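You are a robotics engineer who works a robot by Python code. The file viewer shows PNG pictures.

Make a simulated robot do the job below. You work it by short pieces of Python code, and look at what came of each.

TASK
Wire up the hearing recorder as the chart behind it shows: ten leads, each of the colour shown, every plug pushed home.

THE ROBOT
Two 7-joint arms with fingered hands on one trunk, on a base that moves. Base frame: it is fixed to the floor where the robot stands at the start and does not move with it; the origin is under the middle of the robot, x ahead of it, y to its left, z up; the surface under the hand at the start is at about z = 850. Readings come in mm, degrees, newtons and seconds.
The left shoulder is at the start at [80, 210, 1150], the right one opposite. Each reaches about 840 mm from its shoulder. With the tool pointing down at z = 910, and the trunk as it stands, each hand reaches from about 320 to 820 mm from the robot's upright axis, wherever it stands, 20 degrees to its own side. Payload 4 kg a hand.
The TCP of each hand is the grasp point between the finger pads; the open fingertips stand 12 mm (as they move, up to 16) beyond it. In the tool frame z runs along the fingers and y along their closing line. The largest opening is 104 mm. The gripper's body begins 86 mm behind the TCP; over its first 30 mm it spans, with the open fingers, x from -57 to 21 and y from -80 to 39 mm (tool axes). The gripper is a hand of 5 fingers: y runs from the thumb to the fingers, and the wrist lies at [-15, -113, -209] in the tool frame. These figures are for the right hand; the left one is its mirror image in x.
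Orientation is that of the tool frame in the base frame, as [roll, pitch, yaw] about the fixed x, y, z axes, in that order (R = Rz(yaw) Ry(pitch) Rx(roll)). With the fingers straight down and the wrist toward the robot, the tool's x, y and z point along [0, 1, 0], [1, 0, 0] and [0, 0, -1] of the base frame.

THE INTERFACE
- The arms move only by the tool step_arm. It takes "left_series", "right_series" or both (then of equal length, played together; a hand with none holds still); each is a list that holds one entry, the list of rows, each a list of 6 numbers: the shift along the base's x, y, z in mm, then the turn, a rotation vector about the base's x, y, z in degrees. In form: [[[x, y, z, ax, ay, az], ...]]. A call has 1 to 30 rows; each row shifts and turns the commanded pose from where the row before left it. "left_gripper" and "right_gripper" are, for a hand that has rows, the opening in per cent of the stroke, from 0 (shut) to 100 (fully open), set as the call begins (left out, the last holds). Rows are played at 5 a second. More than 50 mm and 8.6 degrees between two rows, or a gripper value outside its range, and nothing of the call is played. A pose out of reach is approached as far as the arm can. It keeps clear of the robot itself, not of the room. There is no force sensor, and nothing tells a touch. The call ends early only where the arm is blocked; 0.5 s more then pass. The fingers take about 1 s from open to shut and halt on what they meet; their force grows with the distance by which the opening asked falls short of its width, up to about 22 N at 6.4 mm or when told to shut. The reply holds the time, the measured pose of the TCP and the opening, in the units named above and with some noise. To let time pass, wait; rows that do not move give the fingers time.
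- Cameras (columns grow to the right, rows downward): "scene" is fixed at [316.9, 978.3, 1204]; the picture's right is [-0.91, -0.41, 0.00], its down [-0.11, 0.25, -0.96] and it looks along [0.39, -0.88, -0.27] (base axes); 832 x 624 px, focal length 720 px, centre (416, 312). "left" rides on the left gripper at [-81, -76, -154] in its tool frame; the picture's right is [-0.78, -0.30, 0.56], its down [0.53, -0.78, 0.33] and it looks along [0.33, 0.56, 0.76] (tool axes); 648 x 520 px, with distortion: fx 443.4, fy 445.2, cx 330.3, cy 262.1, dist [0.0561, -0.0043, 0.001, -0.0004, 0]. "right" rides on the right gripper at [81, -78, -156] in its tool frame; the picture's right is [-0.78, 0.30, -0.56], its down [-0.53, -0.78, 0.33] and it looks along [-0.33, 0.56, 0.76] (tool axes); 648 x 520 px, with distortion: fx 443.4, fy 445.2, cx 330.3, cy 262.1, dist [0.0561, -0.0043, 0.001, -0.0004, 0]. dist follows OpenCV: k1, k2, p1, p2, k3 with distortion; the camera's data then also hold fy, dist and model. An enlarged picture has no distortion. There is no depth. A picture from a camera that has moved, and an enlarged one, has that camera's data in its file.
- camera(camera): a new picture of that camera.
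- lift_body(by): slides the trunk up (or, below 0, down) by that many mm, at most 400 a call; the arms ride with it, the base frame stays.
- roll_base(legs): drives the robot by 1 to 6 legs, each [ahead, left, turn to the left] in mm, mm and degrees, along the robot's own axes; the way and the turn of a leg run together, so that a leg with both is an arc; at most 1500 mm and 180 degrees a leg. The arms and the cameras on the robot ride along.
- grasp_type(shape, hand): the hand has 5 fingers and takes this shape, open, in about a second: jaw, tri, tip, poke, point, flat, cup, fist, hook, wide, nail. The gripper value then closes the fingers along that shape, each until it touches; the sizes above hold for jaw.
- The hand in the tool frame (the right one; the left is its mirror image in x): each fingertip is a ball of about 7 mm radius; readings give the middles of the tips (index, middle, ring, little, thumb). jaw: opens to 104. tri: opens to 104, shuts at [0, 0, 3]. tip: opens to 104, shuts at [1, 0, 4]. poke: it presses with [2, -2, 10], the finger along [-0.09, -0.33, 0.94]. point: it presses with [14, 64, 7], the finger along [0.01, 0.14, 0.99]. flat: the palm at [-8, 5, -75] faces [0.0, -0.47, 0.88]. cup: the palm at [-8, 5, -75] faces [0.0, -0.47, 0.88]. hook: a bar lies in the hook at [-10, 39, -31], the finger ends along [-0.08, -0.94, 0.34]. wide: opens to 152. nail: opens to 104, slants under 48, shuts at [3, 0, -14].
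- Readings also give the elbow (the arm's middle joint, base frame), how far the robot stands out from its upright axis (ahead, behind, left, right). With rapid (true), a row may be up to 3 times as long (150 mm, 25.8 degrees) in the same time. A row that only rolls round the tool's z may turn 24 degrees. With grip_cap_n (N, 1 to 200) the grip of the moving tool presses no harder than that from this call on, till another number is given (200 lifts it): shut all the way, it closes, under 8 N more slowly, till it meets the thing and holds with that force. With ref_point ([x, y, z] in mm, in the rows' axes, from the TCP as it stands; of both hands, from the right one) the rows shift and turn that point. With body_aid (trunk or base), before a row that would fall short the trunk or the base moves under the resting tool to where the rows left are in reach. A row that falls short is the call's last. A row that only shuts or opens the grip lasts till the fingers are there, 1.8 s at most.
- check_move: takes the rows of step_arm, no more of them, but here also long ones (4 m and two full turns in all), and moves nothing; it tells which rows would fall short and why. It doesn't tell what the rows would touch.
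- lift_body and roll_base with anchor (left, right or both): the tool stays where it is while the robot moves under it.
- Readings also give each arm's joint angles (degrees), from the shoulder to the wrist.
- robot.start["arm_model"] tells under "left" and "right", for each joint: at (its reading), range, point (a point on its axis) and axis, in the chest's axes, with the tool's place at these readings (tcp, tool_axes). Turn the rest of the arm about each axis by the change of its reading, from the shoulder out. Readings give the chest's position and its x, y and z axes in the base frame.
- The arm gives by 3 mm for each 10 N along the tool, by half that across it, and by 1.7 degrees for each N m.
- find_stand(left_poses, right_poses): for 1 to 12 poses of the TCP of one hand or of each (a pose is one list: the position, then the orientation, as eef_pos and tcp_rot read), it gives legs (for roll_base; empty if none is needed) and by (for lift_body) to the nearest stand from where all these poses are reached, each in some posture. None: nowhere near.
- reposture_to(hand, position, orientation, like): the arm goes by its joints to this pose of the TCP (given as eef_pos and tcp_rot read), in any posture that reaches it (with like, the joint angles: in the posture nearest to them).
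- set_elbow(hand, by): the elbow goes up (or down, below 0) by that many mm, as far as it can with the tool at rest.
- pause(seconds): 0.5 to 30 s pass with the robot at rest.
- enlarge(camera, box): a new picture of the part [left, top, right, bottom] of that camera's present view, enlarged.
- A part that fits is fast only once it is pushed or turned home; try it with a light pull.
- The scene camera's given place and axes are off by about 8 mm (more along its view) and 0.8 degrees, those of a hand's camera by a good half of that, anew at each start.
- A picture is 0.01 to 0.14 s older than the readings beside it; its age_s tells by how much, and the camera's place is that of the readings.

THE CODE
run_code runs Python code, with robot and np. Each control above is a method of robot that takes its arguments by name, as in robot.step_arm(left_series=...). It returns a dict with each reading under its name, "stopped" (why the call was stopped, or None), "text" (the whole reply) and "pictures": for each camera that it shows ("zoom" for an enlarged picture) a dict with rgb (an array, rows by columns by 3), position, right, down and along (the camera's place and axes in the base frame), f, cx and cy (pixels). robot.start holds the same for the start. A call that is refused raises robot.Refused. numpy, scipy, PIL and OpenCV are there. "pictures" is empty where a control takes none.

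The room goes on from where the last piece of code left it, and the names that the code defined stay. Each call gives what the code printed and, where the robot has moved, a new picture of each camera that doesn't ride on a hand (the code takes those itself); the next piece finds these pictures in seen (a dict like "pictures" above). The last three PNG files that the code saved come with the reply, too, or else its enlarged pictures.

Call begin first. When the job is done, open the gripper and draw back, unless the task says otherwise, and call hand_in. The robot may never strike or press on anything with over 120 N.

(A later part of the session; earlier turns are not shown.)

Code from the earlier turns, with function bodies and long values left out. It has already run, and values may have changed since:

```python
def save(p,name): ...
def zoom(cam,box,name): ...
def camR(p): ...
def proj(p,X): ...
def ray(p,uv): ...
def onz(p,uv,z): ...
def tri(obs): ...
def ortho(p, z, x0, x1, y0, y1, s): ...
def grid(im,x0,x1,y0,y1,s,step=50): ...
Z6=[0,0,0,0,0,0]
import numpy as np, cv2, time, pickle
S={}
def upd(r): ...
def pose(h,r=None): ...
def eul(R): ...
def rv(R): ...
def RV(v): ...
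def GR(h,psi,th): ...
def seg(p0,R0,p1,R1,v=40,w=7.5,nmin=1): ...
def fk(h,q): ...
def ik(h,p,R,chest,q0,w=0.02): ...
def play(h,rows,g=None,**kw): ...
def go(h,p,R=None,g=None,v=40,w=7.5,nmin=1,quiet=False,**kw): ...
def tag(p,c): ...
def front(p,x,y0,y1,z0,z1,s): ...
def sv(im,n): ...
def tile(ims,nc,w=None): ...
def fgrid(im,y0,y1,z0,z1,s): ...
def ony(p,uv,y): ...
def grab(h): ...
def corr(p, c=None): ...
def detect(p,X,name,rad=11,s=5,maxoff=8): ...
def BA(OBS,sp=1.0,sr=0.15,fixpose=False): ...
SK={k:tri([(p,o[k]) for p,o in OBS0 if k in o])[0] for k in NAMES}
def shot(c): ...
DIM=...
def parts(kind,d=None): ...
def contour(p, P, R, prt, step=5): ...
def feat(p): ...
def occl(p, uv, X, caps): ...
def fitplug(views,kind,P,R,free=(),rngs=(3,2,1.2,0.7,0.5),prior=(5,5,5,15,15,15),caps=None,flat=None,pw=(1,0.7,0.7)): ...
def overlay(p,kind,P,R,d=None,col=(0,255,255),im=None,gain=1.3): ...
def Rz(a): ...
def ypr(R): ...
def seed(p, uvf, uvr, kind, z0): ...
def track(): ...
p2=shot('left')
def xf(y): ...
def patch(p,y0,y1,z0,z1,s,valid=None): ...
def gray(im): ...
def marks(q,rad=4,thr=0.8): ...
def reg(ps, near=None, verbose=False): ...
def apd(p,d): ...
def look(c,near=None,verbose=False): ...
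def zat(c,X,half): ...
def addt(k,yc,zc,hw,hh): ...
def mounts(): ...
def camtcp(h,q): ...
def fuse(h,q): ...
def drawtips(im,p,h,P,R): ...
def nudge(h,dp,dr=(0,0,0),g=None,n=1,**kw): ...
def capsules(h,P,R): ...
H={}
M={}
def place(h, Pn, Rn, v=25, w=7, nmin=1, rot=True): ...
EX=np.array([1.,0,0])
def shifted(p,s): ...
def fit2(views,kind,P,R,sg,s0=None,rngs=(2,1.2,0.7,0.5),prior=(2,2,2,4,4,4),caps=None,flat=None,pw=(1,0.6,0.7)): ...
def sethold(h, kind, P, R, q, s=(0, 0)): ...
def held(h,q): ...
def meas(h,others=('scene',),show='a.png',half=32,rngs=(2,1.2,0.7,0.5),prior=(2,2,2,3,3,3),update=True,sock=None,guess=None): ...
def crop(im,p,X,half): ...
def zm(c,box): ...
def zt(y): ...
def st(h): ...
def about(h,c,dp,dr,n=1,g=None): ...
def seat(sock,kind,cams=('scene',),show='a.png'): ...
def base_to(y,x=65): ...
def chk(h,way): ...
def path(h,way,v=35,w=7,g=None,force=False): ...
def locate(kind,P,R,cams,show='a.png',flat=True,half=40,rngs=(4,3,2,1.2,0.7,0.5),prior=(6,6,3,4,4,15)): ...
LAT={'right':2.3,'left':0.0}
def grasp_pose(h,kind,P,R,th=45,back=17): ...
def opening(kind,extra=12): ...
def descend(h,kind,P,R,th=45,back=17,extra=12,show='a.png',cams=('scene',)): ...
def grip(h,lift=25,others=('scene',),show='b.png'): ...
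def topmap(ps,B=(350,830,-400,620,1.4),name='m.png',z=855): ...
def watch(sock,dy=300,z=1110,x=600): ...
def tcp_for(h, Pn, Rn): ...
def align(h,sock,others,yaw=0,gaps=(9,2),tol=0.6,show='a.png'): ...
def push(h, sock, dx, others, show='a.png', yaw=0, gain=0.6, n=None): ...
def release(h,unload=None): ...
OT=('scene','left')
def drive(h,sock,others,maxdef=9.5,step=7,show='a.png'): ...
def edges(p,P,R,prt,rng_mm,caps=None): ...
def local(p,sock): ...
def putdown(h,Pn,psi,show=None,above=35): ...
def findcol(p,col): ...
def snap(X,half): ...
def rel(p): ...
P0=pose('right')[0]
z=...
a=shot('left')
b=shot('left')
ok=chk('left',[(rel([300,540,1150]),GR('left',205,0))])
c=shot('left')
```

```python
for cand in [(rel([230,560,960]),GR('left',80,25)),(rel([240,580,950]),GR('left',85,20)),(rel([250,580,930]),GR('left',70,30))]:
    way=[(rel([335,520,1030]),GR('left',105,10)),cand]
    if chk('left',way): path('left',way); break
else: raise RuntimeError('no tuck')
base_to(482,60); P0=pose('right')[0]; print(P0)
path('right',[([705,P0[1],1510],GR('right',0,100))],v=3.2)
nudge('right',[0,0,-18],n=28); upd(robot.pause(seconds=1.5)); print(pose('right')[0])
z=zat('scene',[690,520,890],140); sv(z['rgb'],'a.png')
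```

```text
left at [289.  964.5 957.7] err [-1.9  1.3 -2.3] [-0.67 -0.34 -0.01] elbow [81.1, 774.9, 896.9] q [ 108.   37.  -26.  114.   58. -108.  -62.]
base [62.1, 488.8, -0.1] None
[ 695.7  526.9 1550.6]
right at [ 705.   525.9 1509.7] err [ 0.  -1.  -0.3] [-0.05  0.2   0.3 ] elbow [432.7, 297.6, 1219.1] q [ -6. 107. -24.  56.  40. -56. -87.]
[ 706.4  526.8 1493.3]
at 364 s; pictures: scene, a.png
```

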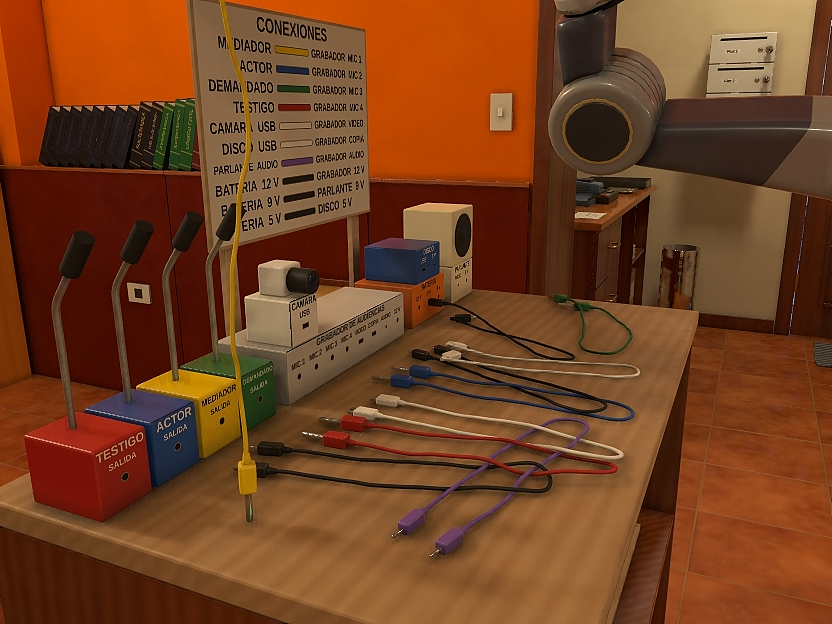

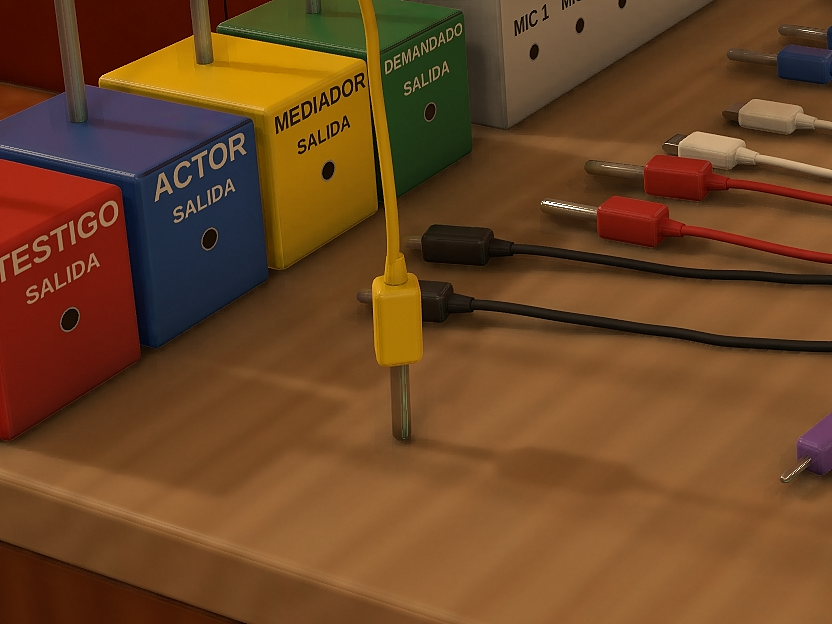

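```python
print(onz(z,(402,438),851))
upd(robot.lift_body(by=40)); nudge('right',[0,0,-40],n=2) if False else None
P0=pose('right')[0]; print(P0,S['chest position'])
path('right',[([740,535,1500],GR('right',0,100)),([790,545,1497],GR('right',0,100))],v=5)
nudge('right',[0,0,-6],n=6)
z=zat('scene',[740,540,890],140); sv(z['rgb'],'a.png')
```

```text
[688.1  534.65 851.  ]
[ 707.   527.2 1532.9] [63.3, 489.1, 1187.7]
right at [ 789.4  545.1 1496.7] err [-0.6  0.1 -0.3] [-0.09 -0.1  -0.11] elbow [434.5, 315.1, 1237.9] q [ -9. 103. -25.  42.  43. -42. -98.]
at 371 s; pictures: scene, a.png
```

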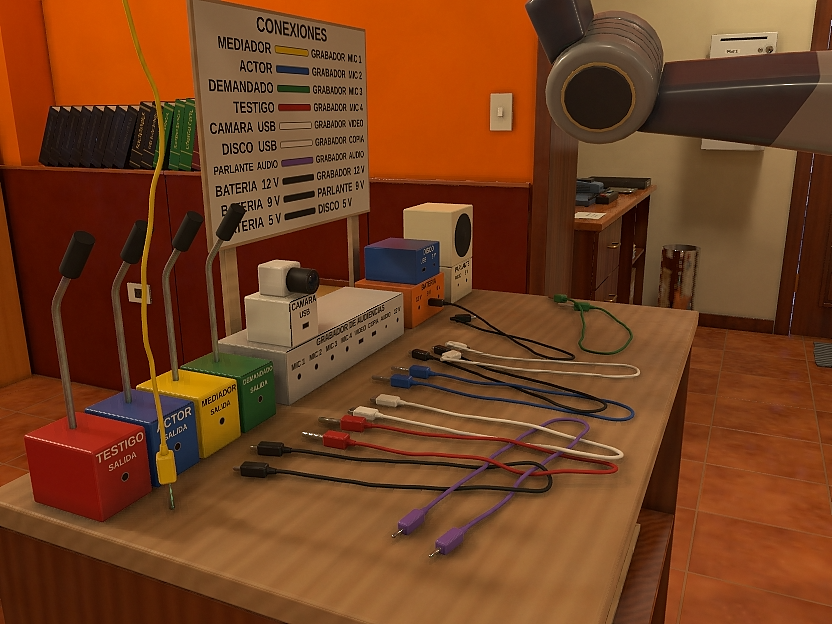

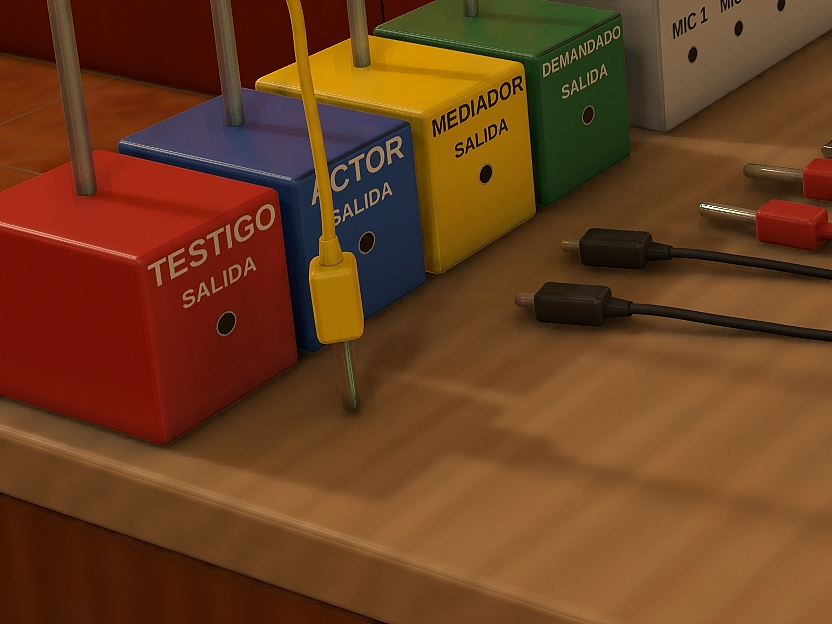

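```python
path('right',[([740,552,1470],GR('right',0,100)),([650,560,1345],GR('right',0,90))],v=12)
base_to(482,-70); print(pose('right')[0])
path('right',[([520,560,1190],GR('right',0,70))],v=15); a=snap([600,540,880],220)
path('right',[([550,525,1075],GR('right',0,55)),([640,520,965],GR('right',0,45))],v=15); b=snap([600,540,880],220)
sv(tile([a,b],2,640),'a.png')
```

```text
right at [ 648.4  559.  1343.9] err [-1.6 -1.  -1.1] [ 0.3  -0.04 -0.2 ] elbow [425.3, 292.1, 1099.4] q [ -5.  76. -31.  94.  22. -67. -67.]
base [-72.6, 478.8, 0.1] None
[ 512.4  553.8 1345.6]
right at [ 522.1  560.1 1189.3] err [ 2.1  0.1 -0.7] [0.14 0.2  0.08] elbow [262.8, 279.6, 1032.1] q [ -5.  62. -32.  95.  24. -71. -61.]
right at [639.9 521.  965.5] err [-0.1  1.   0.5] [-0.28 -0.1   0.12] elbow [252.1, 274.9, 1014.3] q [ -3.  58. -28.  55.  45. -56. -82.]
at 384 s; pictures: scene, a.png
```

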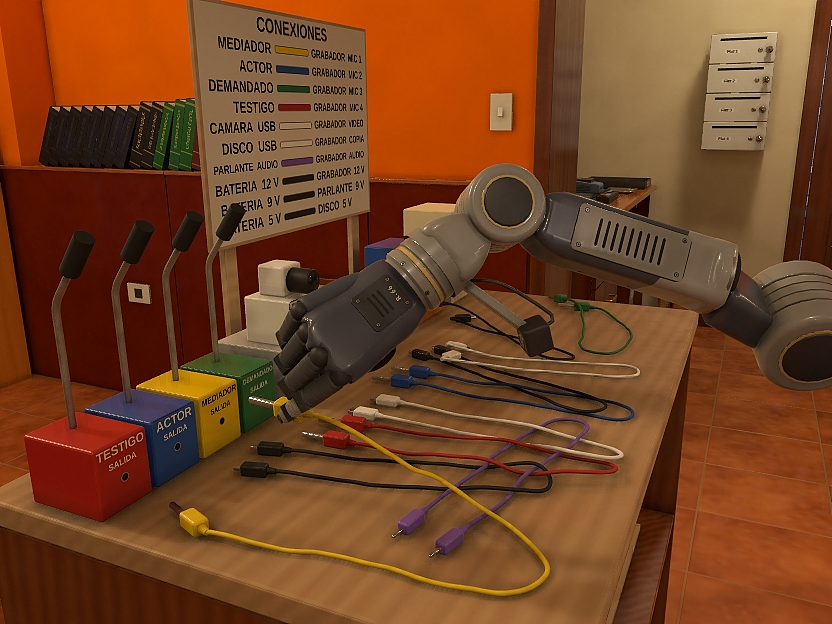

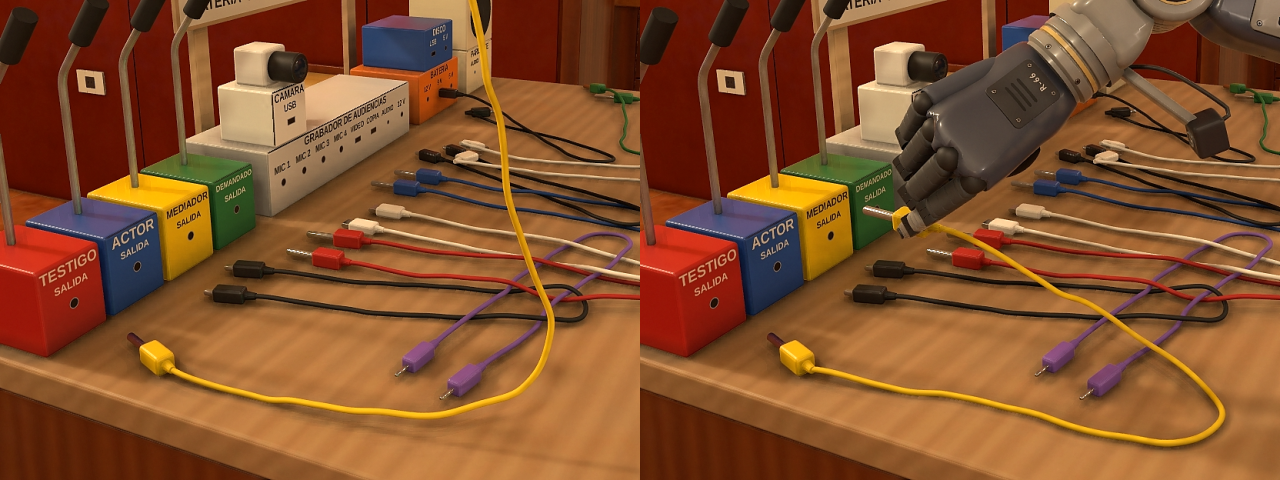

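```python
path('right',[([620,520,945],GR('right',0,45))],v=15)
base_to(482,0)
PY=putdown('right',[712,515],0)
path('right',[([640,420,1100],GR('right',-20,35))])
base_to(20,30)
path('left',[(rel([400,480,1100]),GR('left',50,25)),([600,230,1100],GR('left',10,20))])
path('right',[([560,-90,1100],GR('right',-40,15))])
pl=look('left'); pr=look('right'); look('scene')
topmap([pl,pr],B=(370,820,-380,260,2.2));
```

```text
right at [621.1 520.4 944.9] err [ 1.1  0.4 -0.1] [ 0.21 -0.    0.01] elbow [238.6, 265.3, 996.7] q [ -1.  53. -29.  60.  43. -55. -81.]
base [0.7, 484.3, 0.0] None
plug [712.44 520.19 941.97] ypr [-0.64 -2.17 -4.1 ] [(42, 43)] moved [0.59 0.4  2.37] [-5.25 -3.43  5.04] sh [ 0.26 -0.62] reg 4 w 5.9
right at [693.9 518.9 871.6] err [ 1.61 -0.09  2.35] [ 0.18 -0.04  0.14] elbow [292.8, 272.2, 973.9] q [ -2.  48. -26.  52.  52. -48. -93.]
right at [ 642.   418.4 1099.9] err [ 2.  -1.6 -0.1] [-0.08  0.03 -0.06] elbow [343.9, 241.9, 1044.7] q [  5.  66. -24.  80.  34. -89. -50.]
base [33.5, 22.7, 0.4] None
left at [ 599.   227.4 1099.9] err [-1.  -2.6 -0.1] [0.08 0.11 0.13] elbow [316.3, 445.2, 1115.0] q [ 42.  78. -48.  80.  87. -90. -55.]
right at [ 559.   -88.8 1101.3] err [-1.   1.2  1.3] [-0.07  0.06 -0.03] elbow [368.6, -242.1, 1033.6] q [  11.   63.  -21.   99.   38. -114.  -19.]
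at 404 s; pictures: scene, m.png
```

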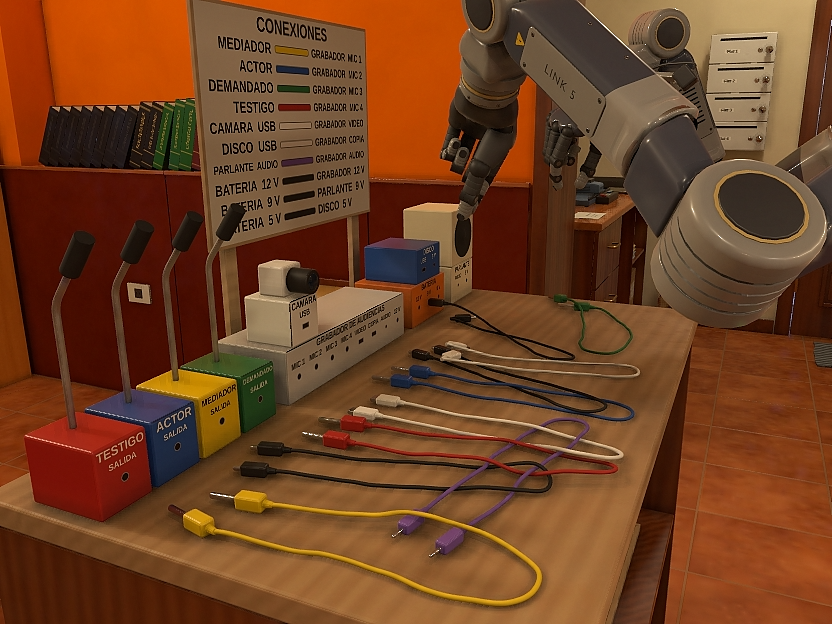

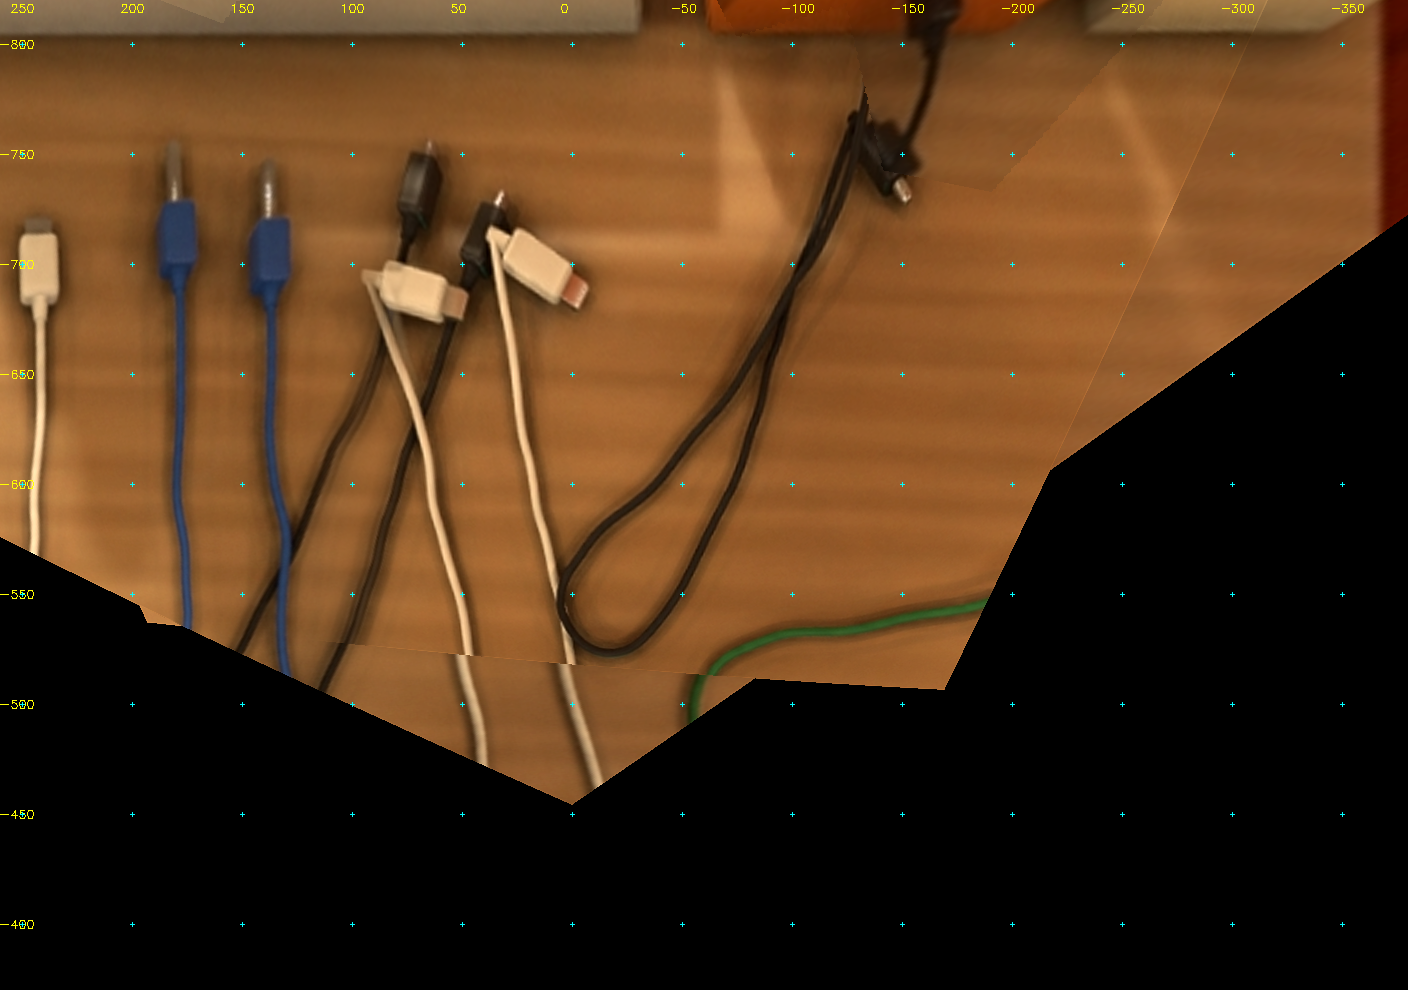

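```python
zr=zat('right',[690,-110,855],110); B=(560,800,-200,0,3.2)
a=grid(np.clip(ortho(zr,853.6,*B)*1.4,0,255).astype('uint8'),*B,step=20)
sv(tile([a,cv2.resize(snap([700,-110,865],90),(1024,768))],2),'a.png')
```

```text
at 404 s; pictures: none, as the robot has not moved
```

View /workdir/runs/start0/a.png

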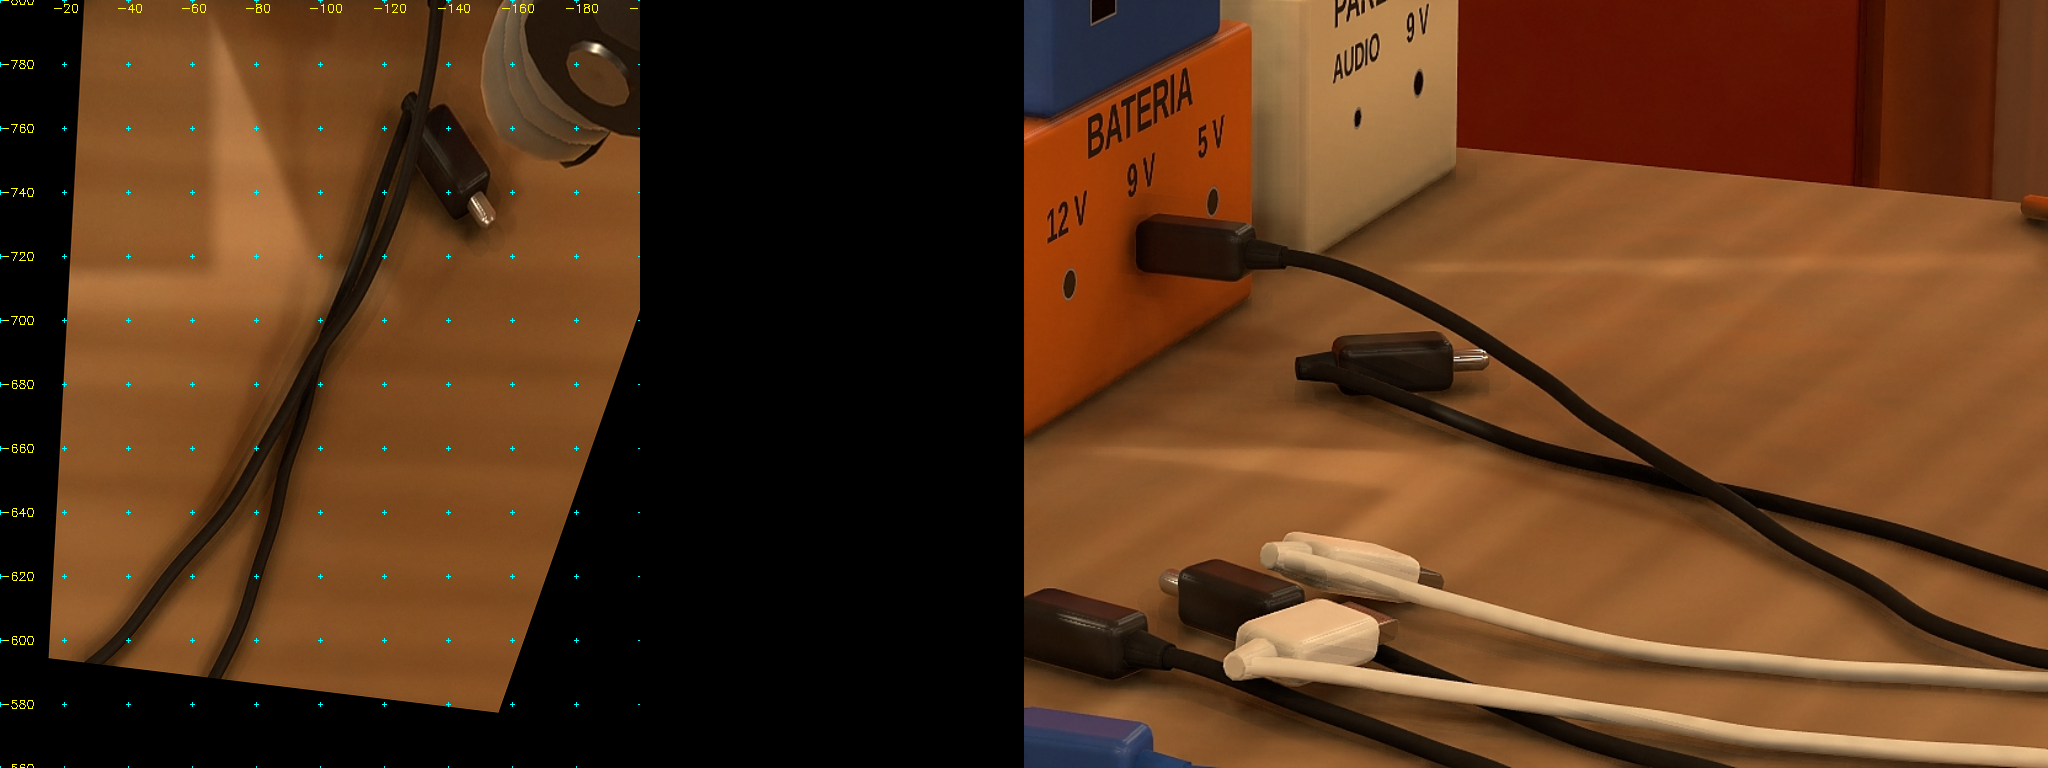

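```python
def cordgrip(h,X,psi,th=45,z=8.4):
    G=GR(h,psi,th); T=np.array([X[0],X[1],0.])-G[:,2]*3.4+G[:,1]*LAT[h]; T[2]=zt(X[1])+z
    path(h,[(T+[0,0,50],G),(T+[0,0,15],G)],v=25,g=11)
    q=look(h,T); Pt,Rt=fuse(h,q); nudge(h,T-Pt,n=3)
    q=look(h,T); Pt,Rt=fuse(h,q); print('err',Pt-T)
    play(h,[Z6]*4,g=0); print(S[h+'_gripper_width'])
    return T,G
T,G=cordgrip('right',[622,-80],-15)
a=zat('right',T,35)['rgb']
nudge('right',[-30,-60,0],n=8); b=snap([670,-130,865],130)
sv(tile([a,b],2,640),'a.png')
```

```text
right at [621.3 -79.2 872.4] err [ 1.03 -2.04 -2.25] [0.33 0.12 0.38] elbow [199.7, -242.8, 905.2] q [ 28.  22. -42.  95.  30. -57. -74.]
err [-0.4   0.57  0.89]
0.0
at 412 s; pictures: scene, a.png
```

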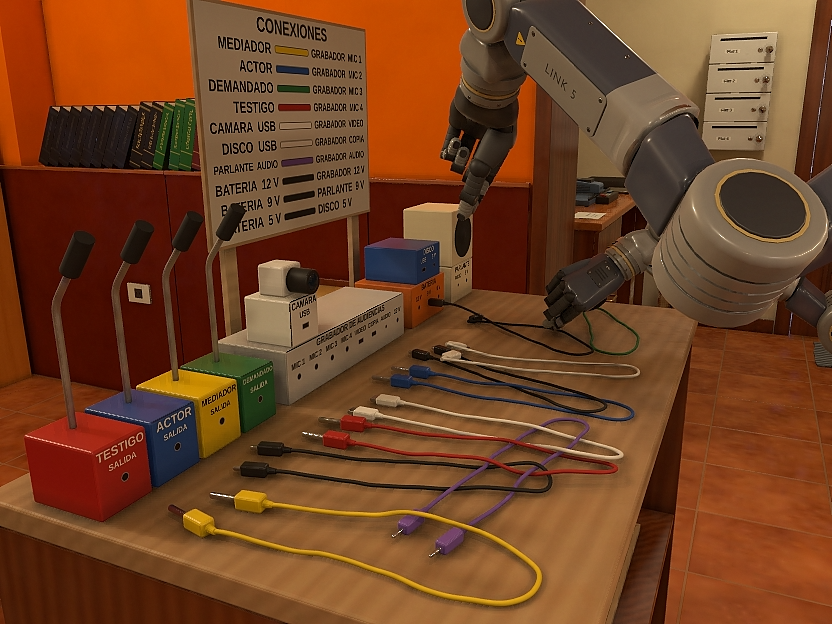

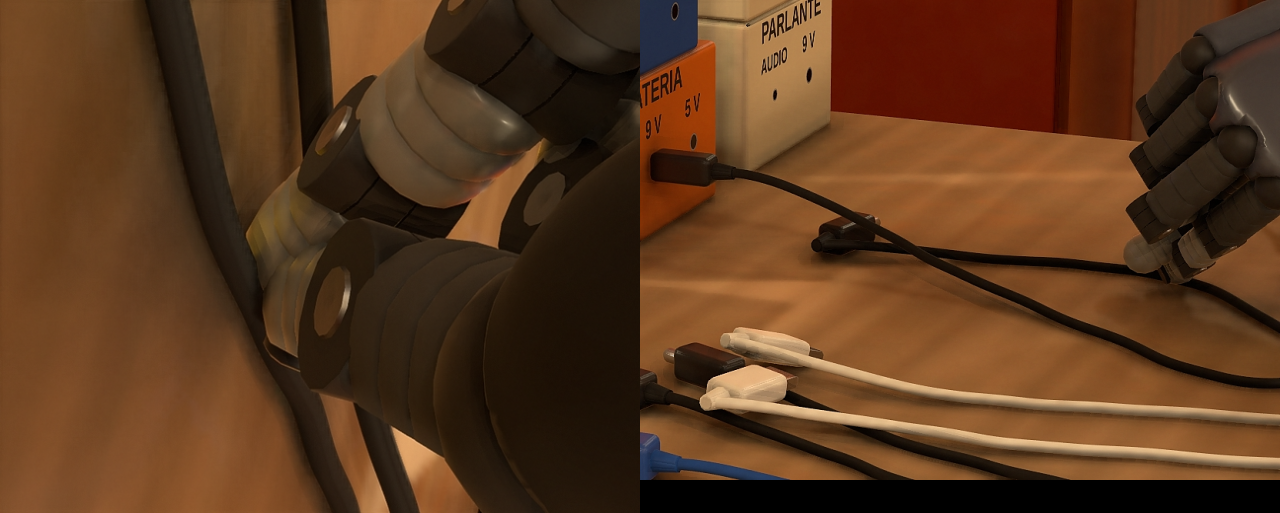

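```python
nudge('right',[-15,-80,0],n=9)
play('right',[Z6]*3,g=11); nudge('right',[0,0,60],n=3)
r=upd(robot.set_elbow(hand='right',by=130)); print(S['right_elbow'],S['right_joint angles'])
path('right',[([600,-130,1060],GR('right',-30,25))])
pr=look('right'); topmap([pr],B=(480,820,-330,100,2.4));
```

```text
[152.1, -440.3, 1034.6] [77.6, 59.4, -91.3, 105.4, 66.8, -41.3, -66.9]
right at [ 600.8 -128.  1059.5] err [ 0.8  2.  -0.5] [-0.44  0.14 -0.21] elbow [314.0, -406.6, 1141.0] q [ 46.  82. -68.  97.  70. -71. -20.]
at 423 s; pictures: scene, m.png
```

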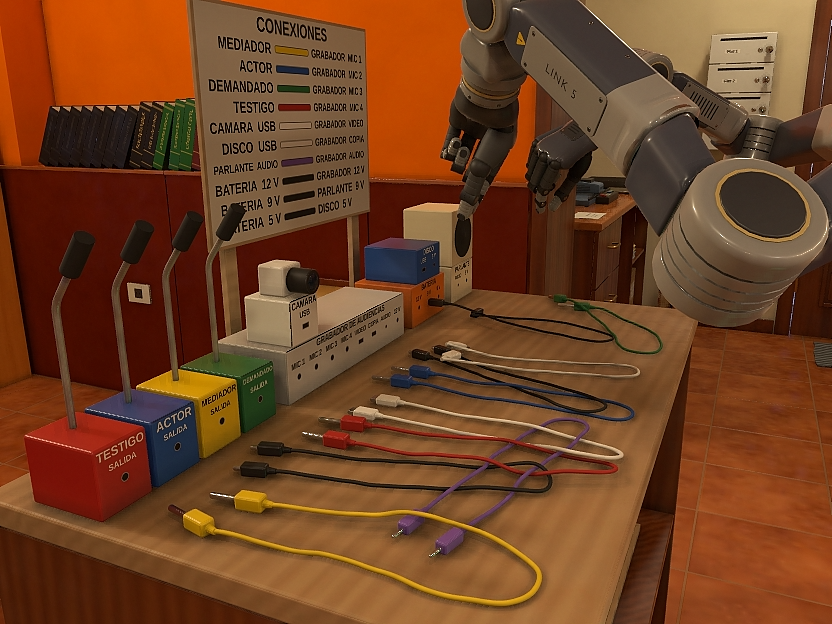

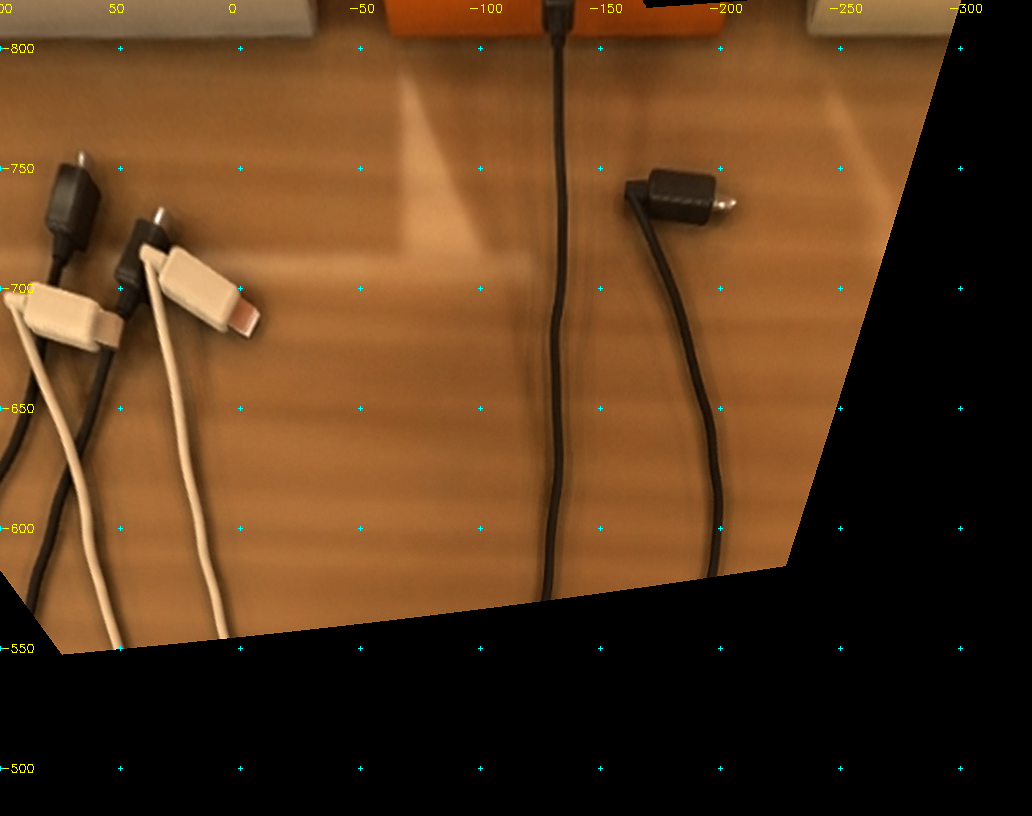

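```python
T,G=cordgrip('right',[640,-196.5],5)
nudge('right',[-55,-12,0],n=7)
play('right',[Z6]*3,g=11); nudge('right',[0,0,60],n=3)
path('right',[([640,-170,1020],GR('right',-25,35))])
pr=look('right'); topmap([pr],B=(560,820,-300,-60,2.4));
```

```text
right at [ 638.  -193.6  876.2] err [0.6  0.82 1.38] [ 0.22 -0.08  0.01] elbow [219.8, -400.4, 1000.9] q [  60.   53.  -76.   78.   92.  -53. -112.]
err [0.65 0.13 2.28]
0.0
right at [ 640.2 -170.7 1020.1] err [ 0.2 -0.7  0.1] [-0.15  0.07 -0.01] elbow [283.6, -417.8, 1099.6] q [ 51.  74. -71.  94.  64. -61. -37.]
at 434 s; pictures: scene, m.png
```

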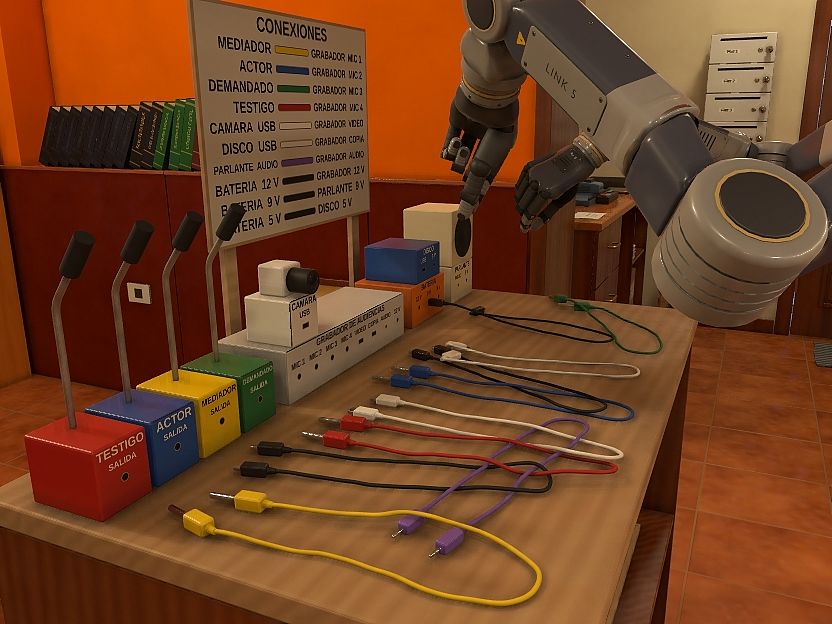

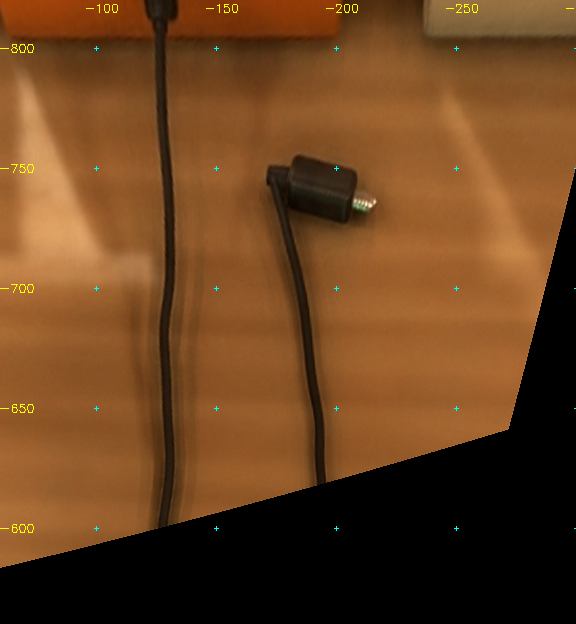

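```python
def cordgrip(h,X,psi,th=45,z=8.0):
    G=GR(h,psi,th); T=np.array([X[0],X[1],0.])-G[:,2]*3.4+G[:,1]*LAT[h]; T[2]=zt(X[1])+z
    path(h,[(T+[0,0,50],G),(T+[0,0,15],G)],v=25,g=11)
    q=look(h,T); Pt,Rt=fuse(h,q); nudge(h,T-Pt,n=3)
    q=look(h,T); Pt,Rt=fuse(h,q); print('err',Pt-T)
    if Pt[2]-T[2]>1: nudge(h,[0,0,-min(2,Pt[2]-T[2]-0.3)])
    play(h,[Z6]*4,g=0); print(S[h+'_gripper_width'])
    return T,G
T,G=cordgrip('right',[655,-191],5)
nudge('right',[-25,-12,0],n=5); a=snap([690,-190,865],80)
nudge('right',[-25,-12,0],n=5); b=snap([690,-190,865],80)
sv(tile([a,b],2,640),'a.png'); print(pose('right')[0])
```

```text
right at [ 652.7 -189.4  874.3] err [ 0.3  -0.48 -0.11] [ 0.12  0.21 -0.06] elbow [237.1, -393.2, 1005.3] q [  56.   54.  -74.   74.   92.  -53. -112.]
err [0.91 0.67 1.05]
0.0
[ 601.8 -211.6  859.7]
at 442 s; pictures: scene, a.png
```

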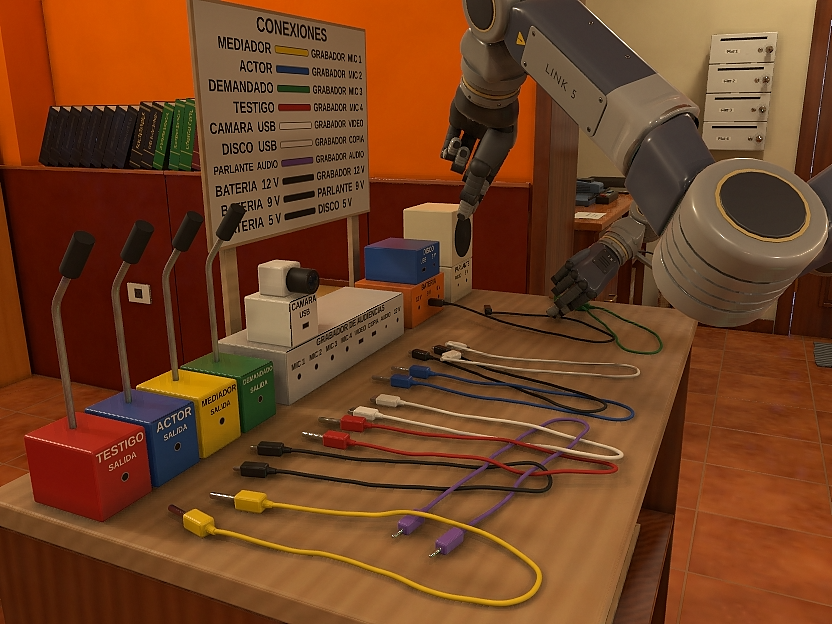

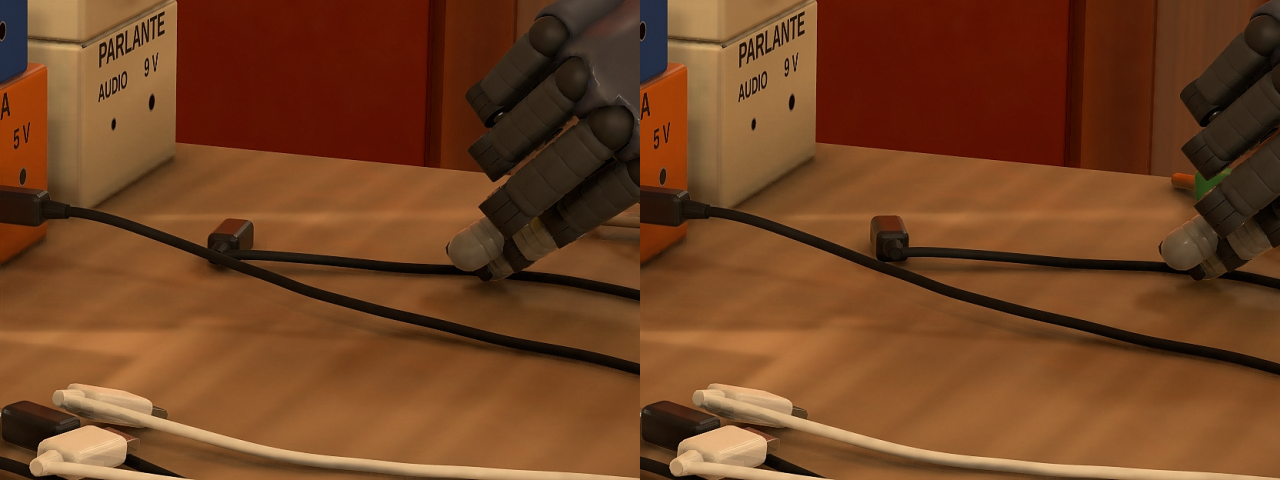

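```python
play('right',[Z6]*4,g=22); nudge('right',[0,0,60],n=3); print(S['right_fingertips'])
path('right',[([660,-170,1000],GR('right',-45,38))])
base_to(-90,60)
path('left',[([640,10,1110],GR('left',0,25))])
pr=look('right'); pl=look('left'); topmap([pr,pl],B=(560,820,-360,-60,2.4));
```

```text
[[0.0, 19.0, 4.5], [-9.2, -4.7, -47.5], [-24.5, -7.2, -55.8], [-35.7, -7.9, -63.3], [0.1, -19.6, 3.0]]
right at [ 660.8 -169.6 1002. ] err [0.8 0.4 2. ] [-0.07 -0.07 -0.  ] elbow [309.2, -379.4, 1064.7] q [ 41.  67. -69.  94.  35. -70. -13.]
base [55.3, -87.1, 0.3] None
left at [ 637.1   11.7 1110.1] err [-2.9  1.7  0.1] [-0.09  0.2   0.26] elbow [386.0, 284.7, 1125.4] q [ 31.  80. -50.  79.  85. -85. -56.]
at 452 s; pictures: scene, m.png
```

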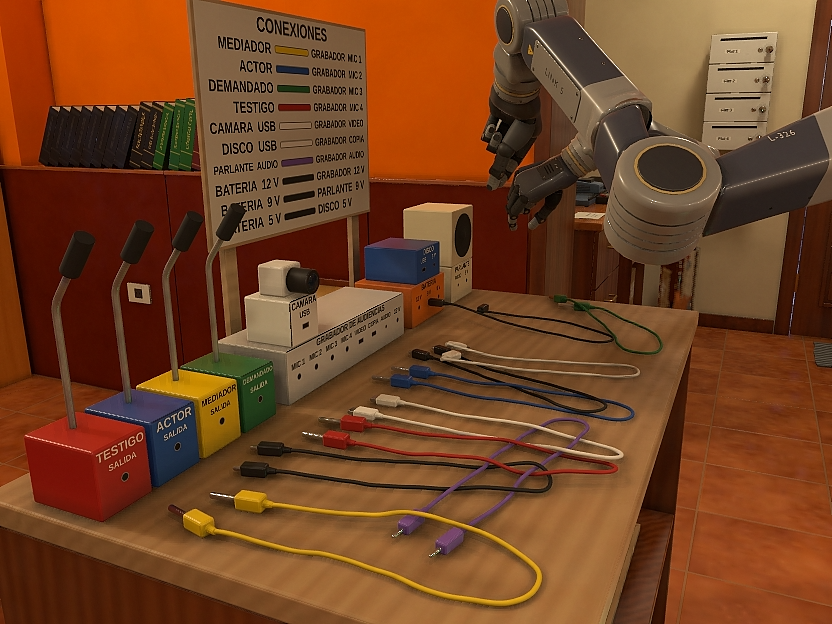

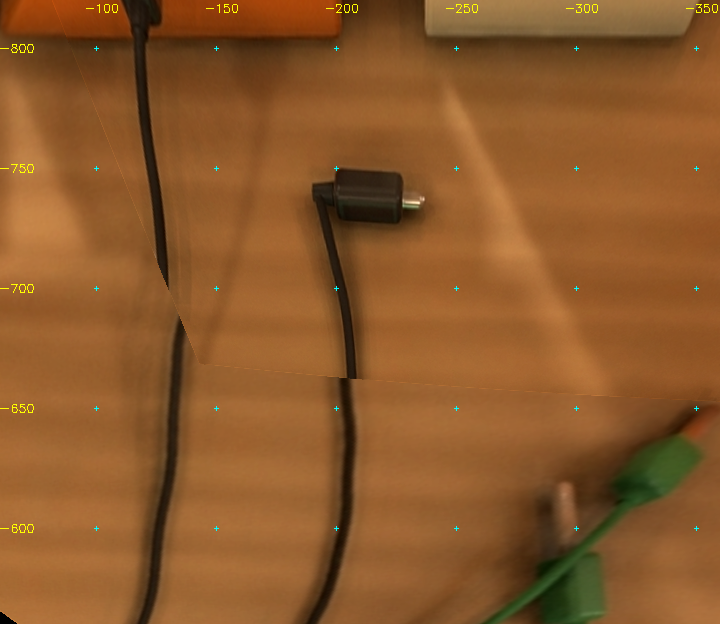

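```python
P,R=locate('dc',np.array([735,-227,857.8]),Rz(-96),('right','left','scene'),show=None)
T,G=grasp_pose('right','dc',P,R,back=16.5); path('right',[(T+[-20,0,90],G),(T+[0,0,50],G)],g=opening('dc',10))
descend('right','dc',P,R,back=16.5,extra=10,cams=())
grip('right',others=())
```

```text
plug [ 736.27 -227.71  856.68] [-94.24  -0.26   4.08] [(122, 126), (66, 81), (38, 46)] sh [-0.67 -0.29  0.64 -0.    0.13 -0.04] above table -1.13
right at [ 740.7 -209.2  907.8] err [ 0.74 -0.17 -2.23] [-0.09  0.08 -0.03] elbow [423.8, -277.1, 1078.0] q [ -8.  71. -70.  36.   7. -87.  34.]
right at [ 739.5 -210.3  880.8] err [-0.46 -1.27  0.77] [-0.1   0.01 -0.06] elbow [419.5, -272.7, 1071.3] q [ -9.  69. -70.  33.   6. -84.  36.]
at grasp err [ 0.21 -0.88  0.79] [ 0.03 -0.06 -0.06] 4
plug [ 739.14 -227.59  880.73] ypr [-91.2    2.33   4.59] [(33, 38)] moved [ 3.16  0.72 -1.32] [ 2.56 -0.56  2.91] sh [-0.   -0.15] reg 7 w 7.7
in tcp [-8.42  0.33 15.93] w at closing 7.4
at 460 s; pictures: scene, a.png, b.png
```

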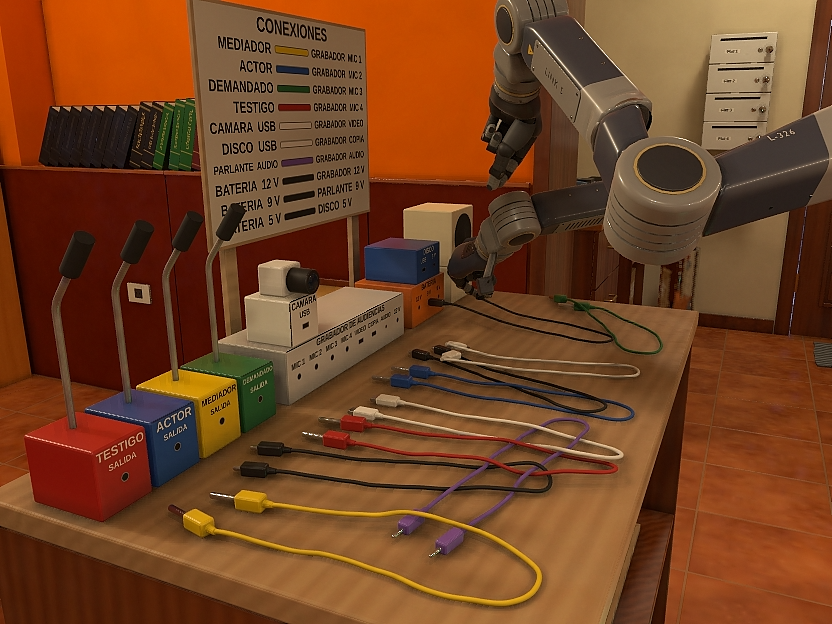

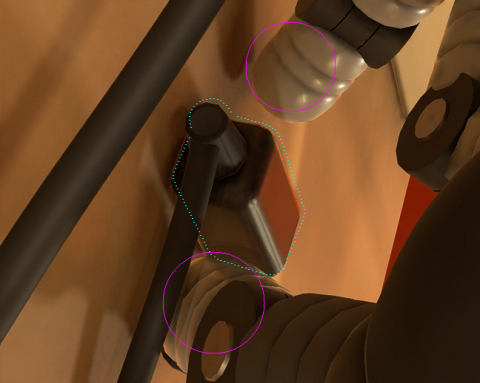

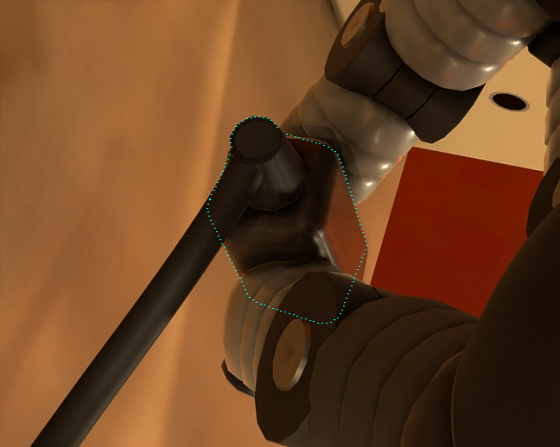

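```python
def carry(h,sock,via=(),others=('scene','left'),gap=12):
    PL=DIM[H[h]['kind']]['PL']; T,G=tcp_for(h,SK[sock]-EX*(PL+gap),np.eye(3))
    path(h,[(np.array(p,float),G if R is None else R) for p,R in via]+[(T+[-45,0,30],G),(T,G)],v=25)
def align(h,sock,others,yaw=0,tol=1.1,show='a.png'):
    PL=DIM[H[h]['kind']]['PL']; Rn=Rz(yaw)
    meas(h,others,sock=sock,show=None,prior=(3,3,3,6,6,6),rngs=(3,2,1.2,0.7,0.5),half=38)
    for i in range(5):
        g=7 if (np.linalg.norm((M['tip']-SK[sock])[1:])>5 or np.linalg.norm(rv(Rn@M['R'].T))>5) else 2.5
        if np.linalg.norm(rv(Rn@M['R'].T))>1.5: place(h,SK[sock]-EX*g-Rn[:,0]*PL,Rn)
        else: place(h,M['P']+(SK[sock]-EX*g-M['tip']),Rn,rot=False)
        meas(h,others,sock=sock,show=show); e=M['tip']-SK[sock]
        if g<3 and np.linalg.norm(e[1:])<tol and abs(e[0]+g)<1.8 and np.linalg.norm(rv(Rn@M['R'].T)[1:])<2.5: break
    M['def']=0
    return e
carry('right','P9',via=[([720,-250,930],GR('right',-60,45))])
align('right','P9',OT,yaw=2)
```

```text
right at [ 771.2 -309.7  886. ] err [ 1.41  2.8  -0.49] [ 0.1   0.31 -0.19] elbow [337.6, -499.6, 1078.9] q [  42.   69.  -85.   57.  105.  -37. -109.]
plug [ 787.84 -314.94  881.68] ypr [-8.59 -1.71 -3.7 ] [(33, 33), (45, 66), (8, 19)] moved [-0.48 -2.45  0.25] [-3.94 -1.76 -8.51] sh [-0.03  0.02 -0.05 -0.04  0.06 -0.06] reg 12 w 7.6
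   tip-sock [-11.3   -2.12  -0.31] front-sock [-20.49  -0.73  -0.59] [(6, [-0.36, 0.1]), (3, [-0.09, 0.03])]
plug [ 792.29 -313.81  883.23] ypr [ 4.13 -0.52 -2.02] [(32, 33), (48, 54), (25, 42)] moved [0.08 0.48 0.77] [-2.   -0.33  2.27] sh [-0.28  0.09 -0.16 -0.15  0.17 -0.11] reg 24 w 7.6
   tip-sock [-6.76  1.08  1.05] front-sock [-16.04   0.41   0.97] [(6, [-0.36, 0.08]), (3, [-0.1, 0.03])]
plug [ 795.81 -314.91  881.29] ypr [ 2.32  0.11 -1.07] [(35, 37), (39, 55), (32, 36)] moved [-0.3   0.57  0.18] [-0.92 -0.31  0.29] sh [-0.41  0.82  0.04 -0.06  0.06  0.05] reg 21 w 7.6
   tip-sock [-3.22 -0.32 -1.  ] front-sock [-12.51  -0.7   -0.98] [(6, [-0.37, 0.07]), (3, [-0.08, -0.02])]
at 466 s; pictures: scene, a.png
```

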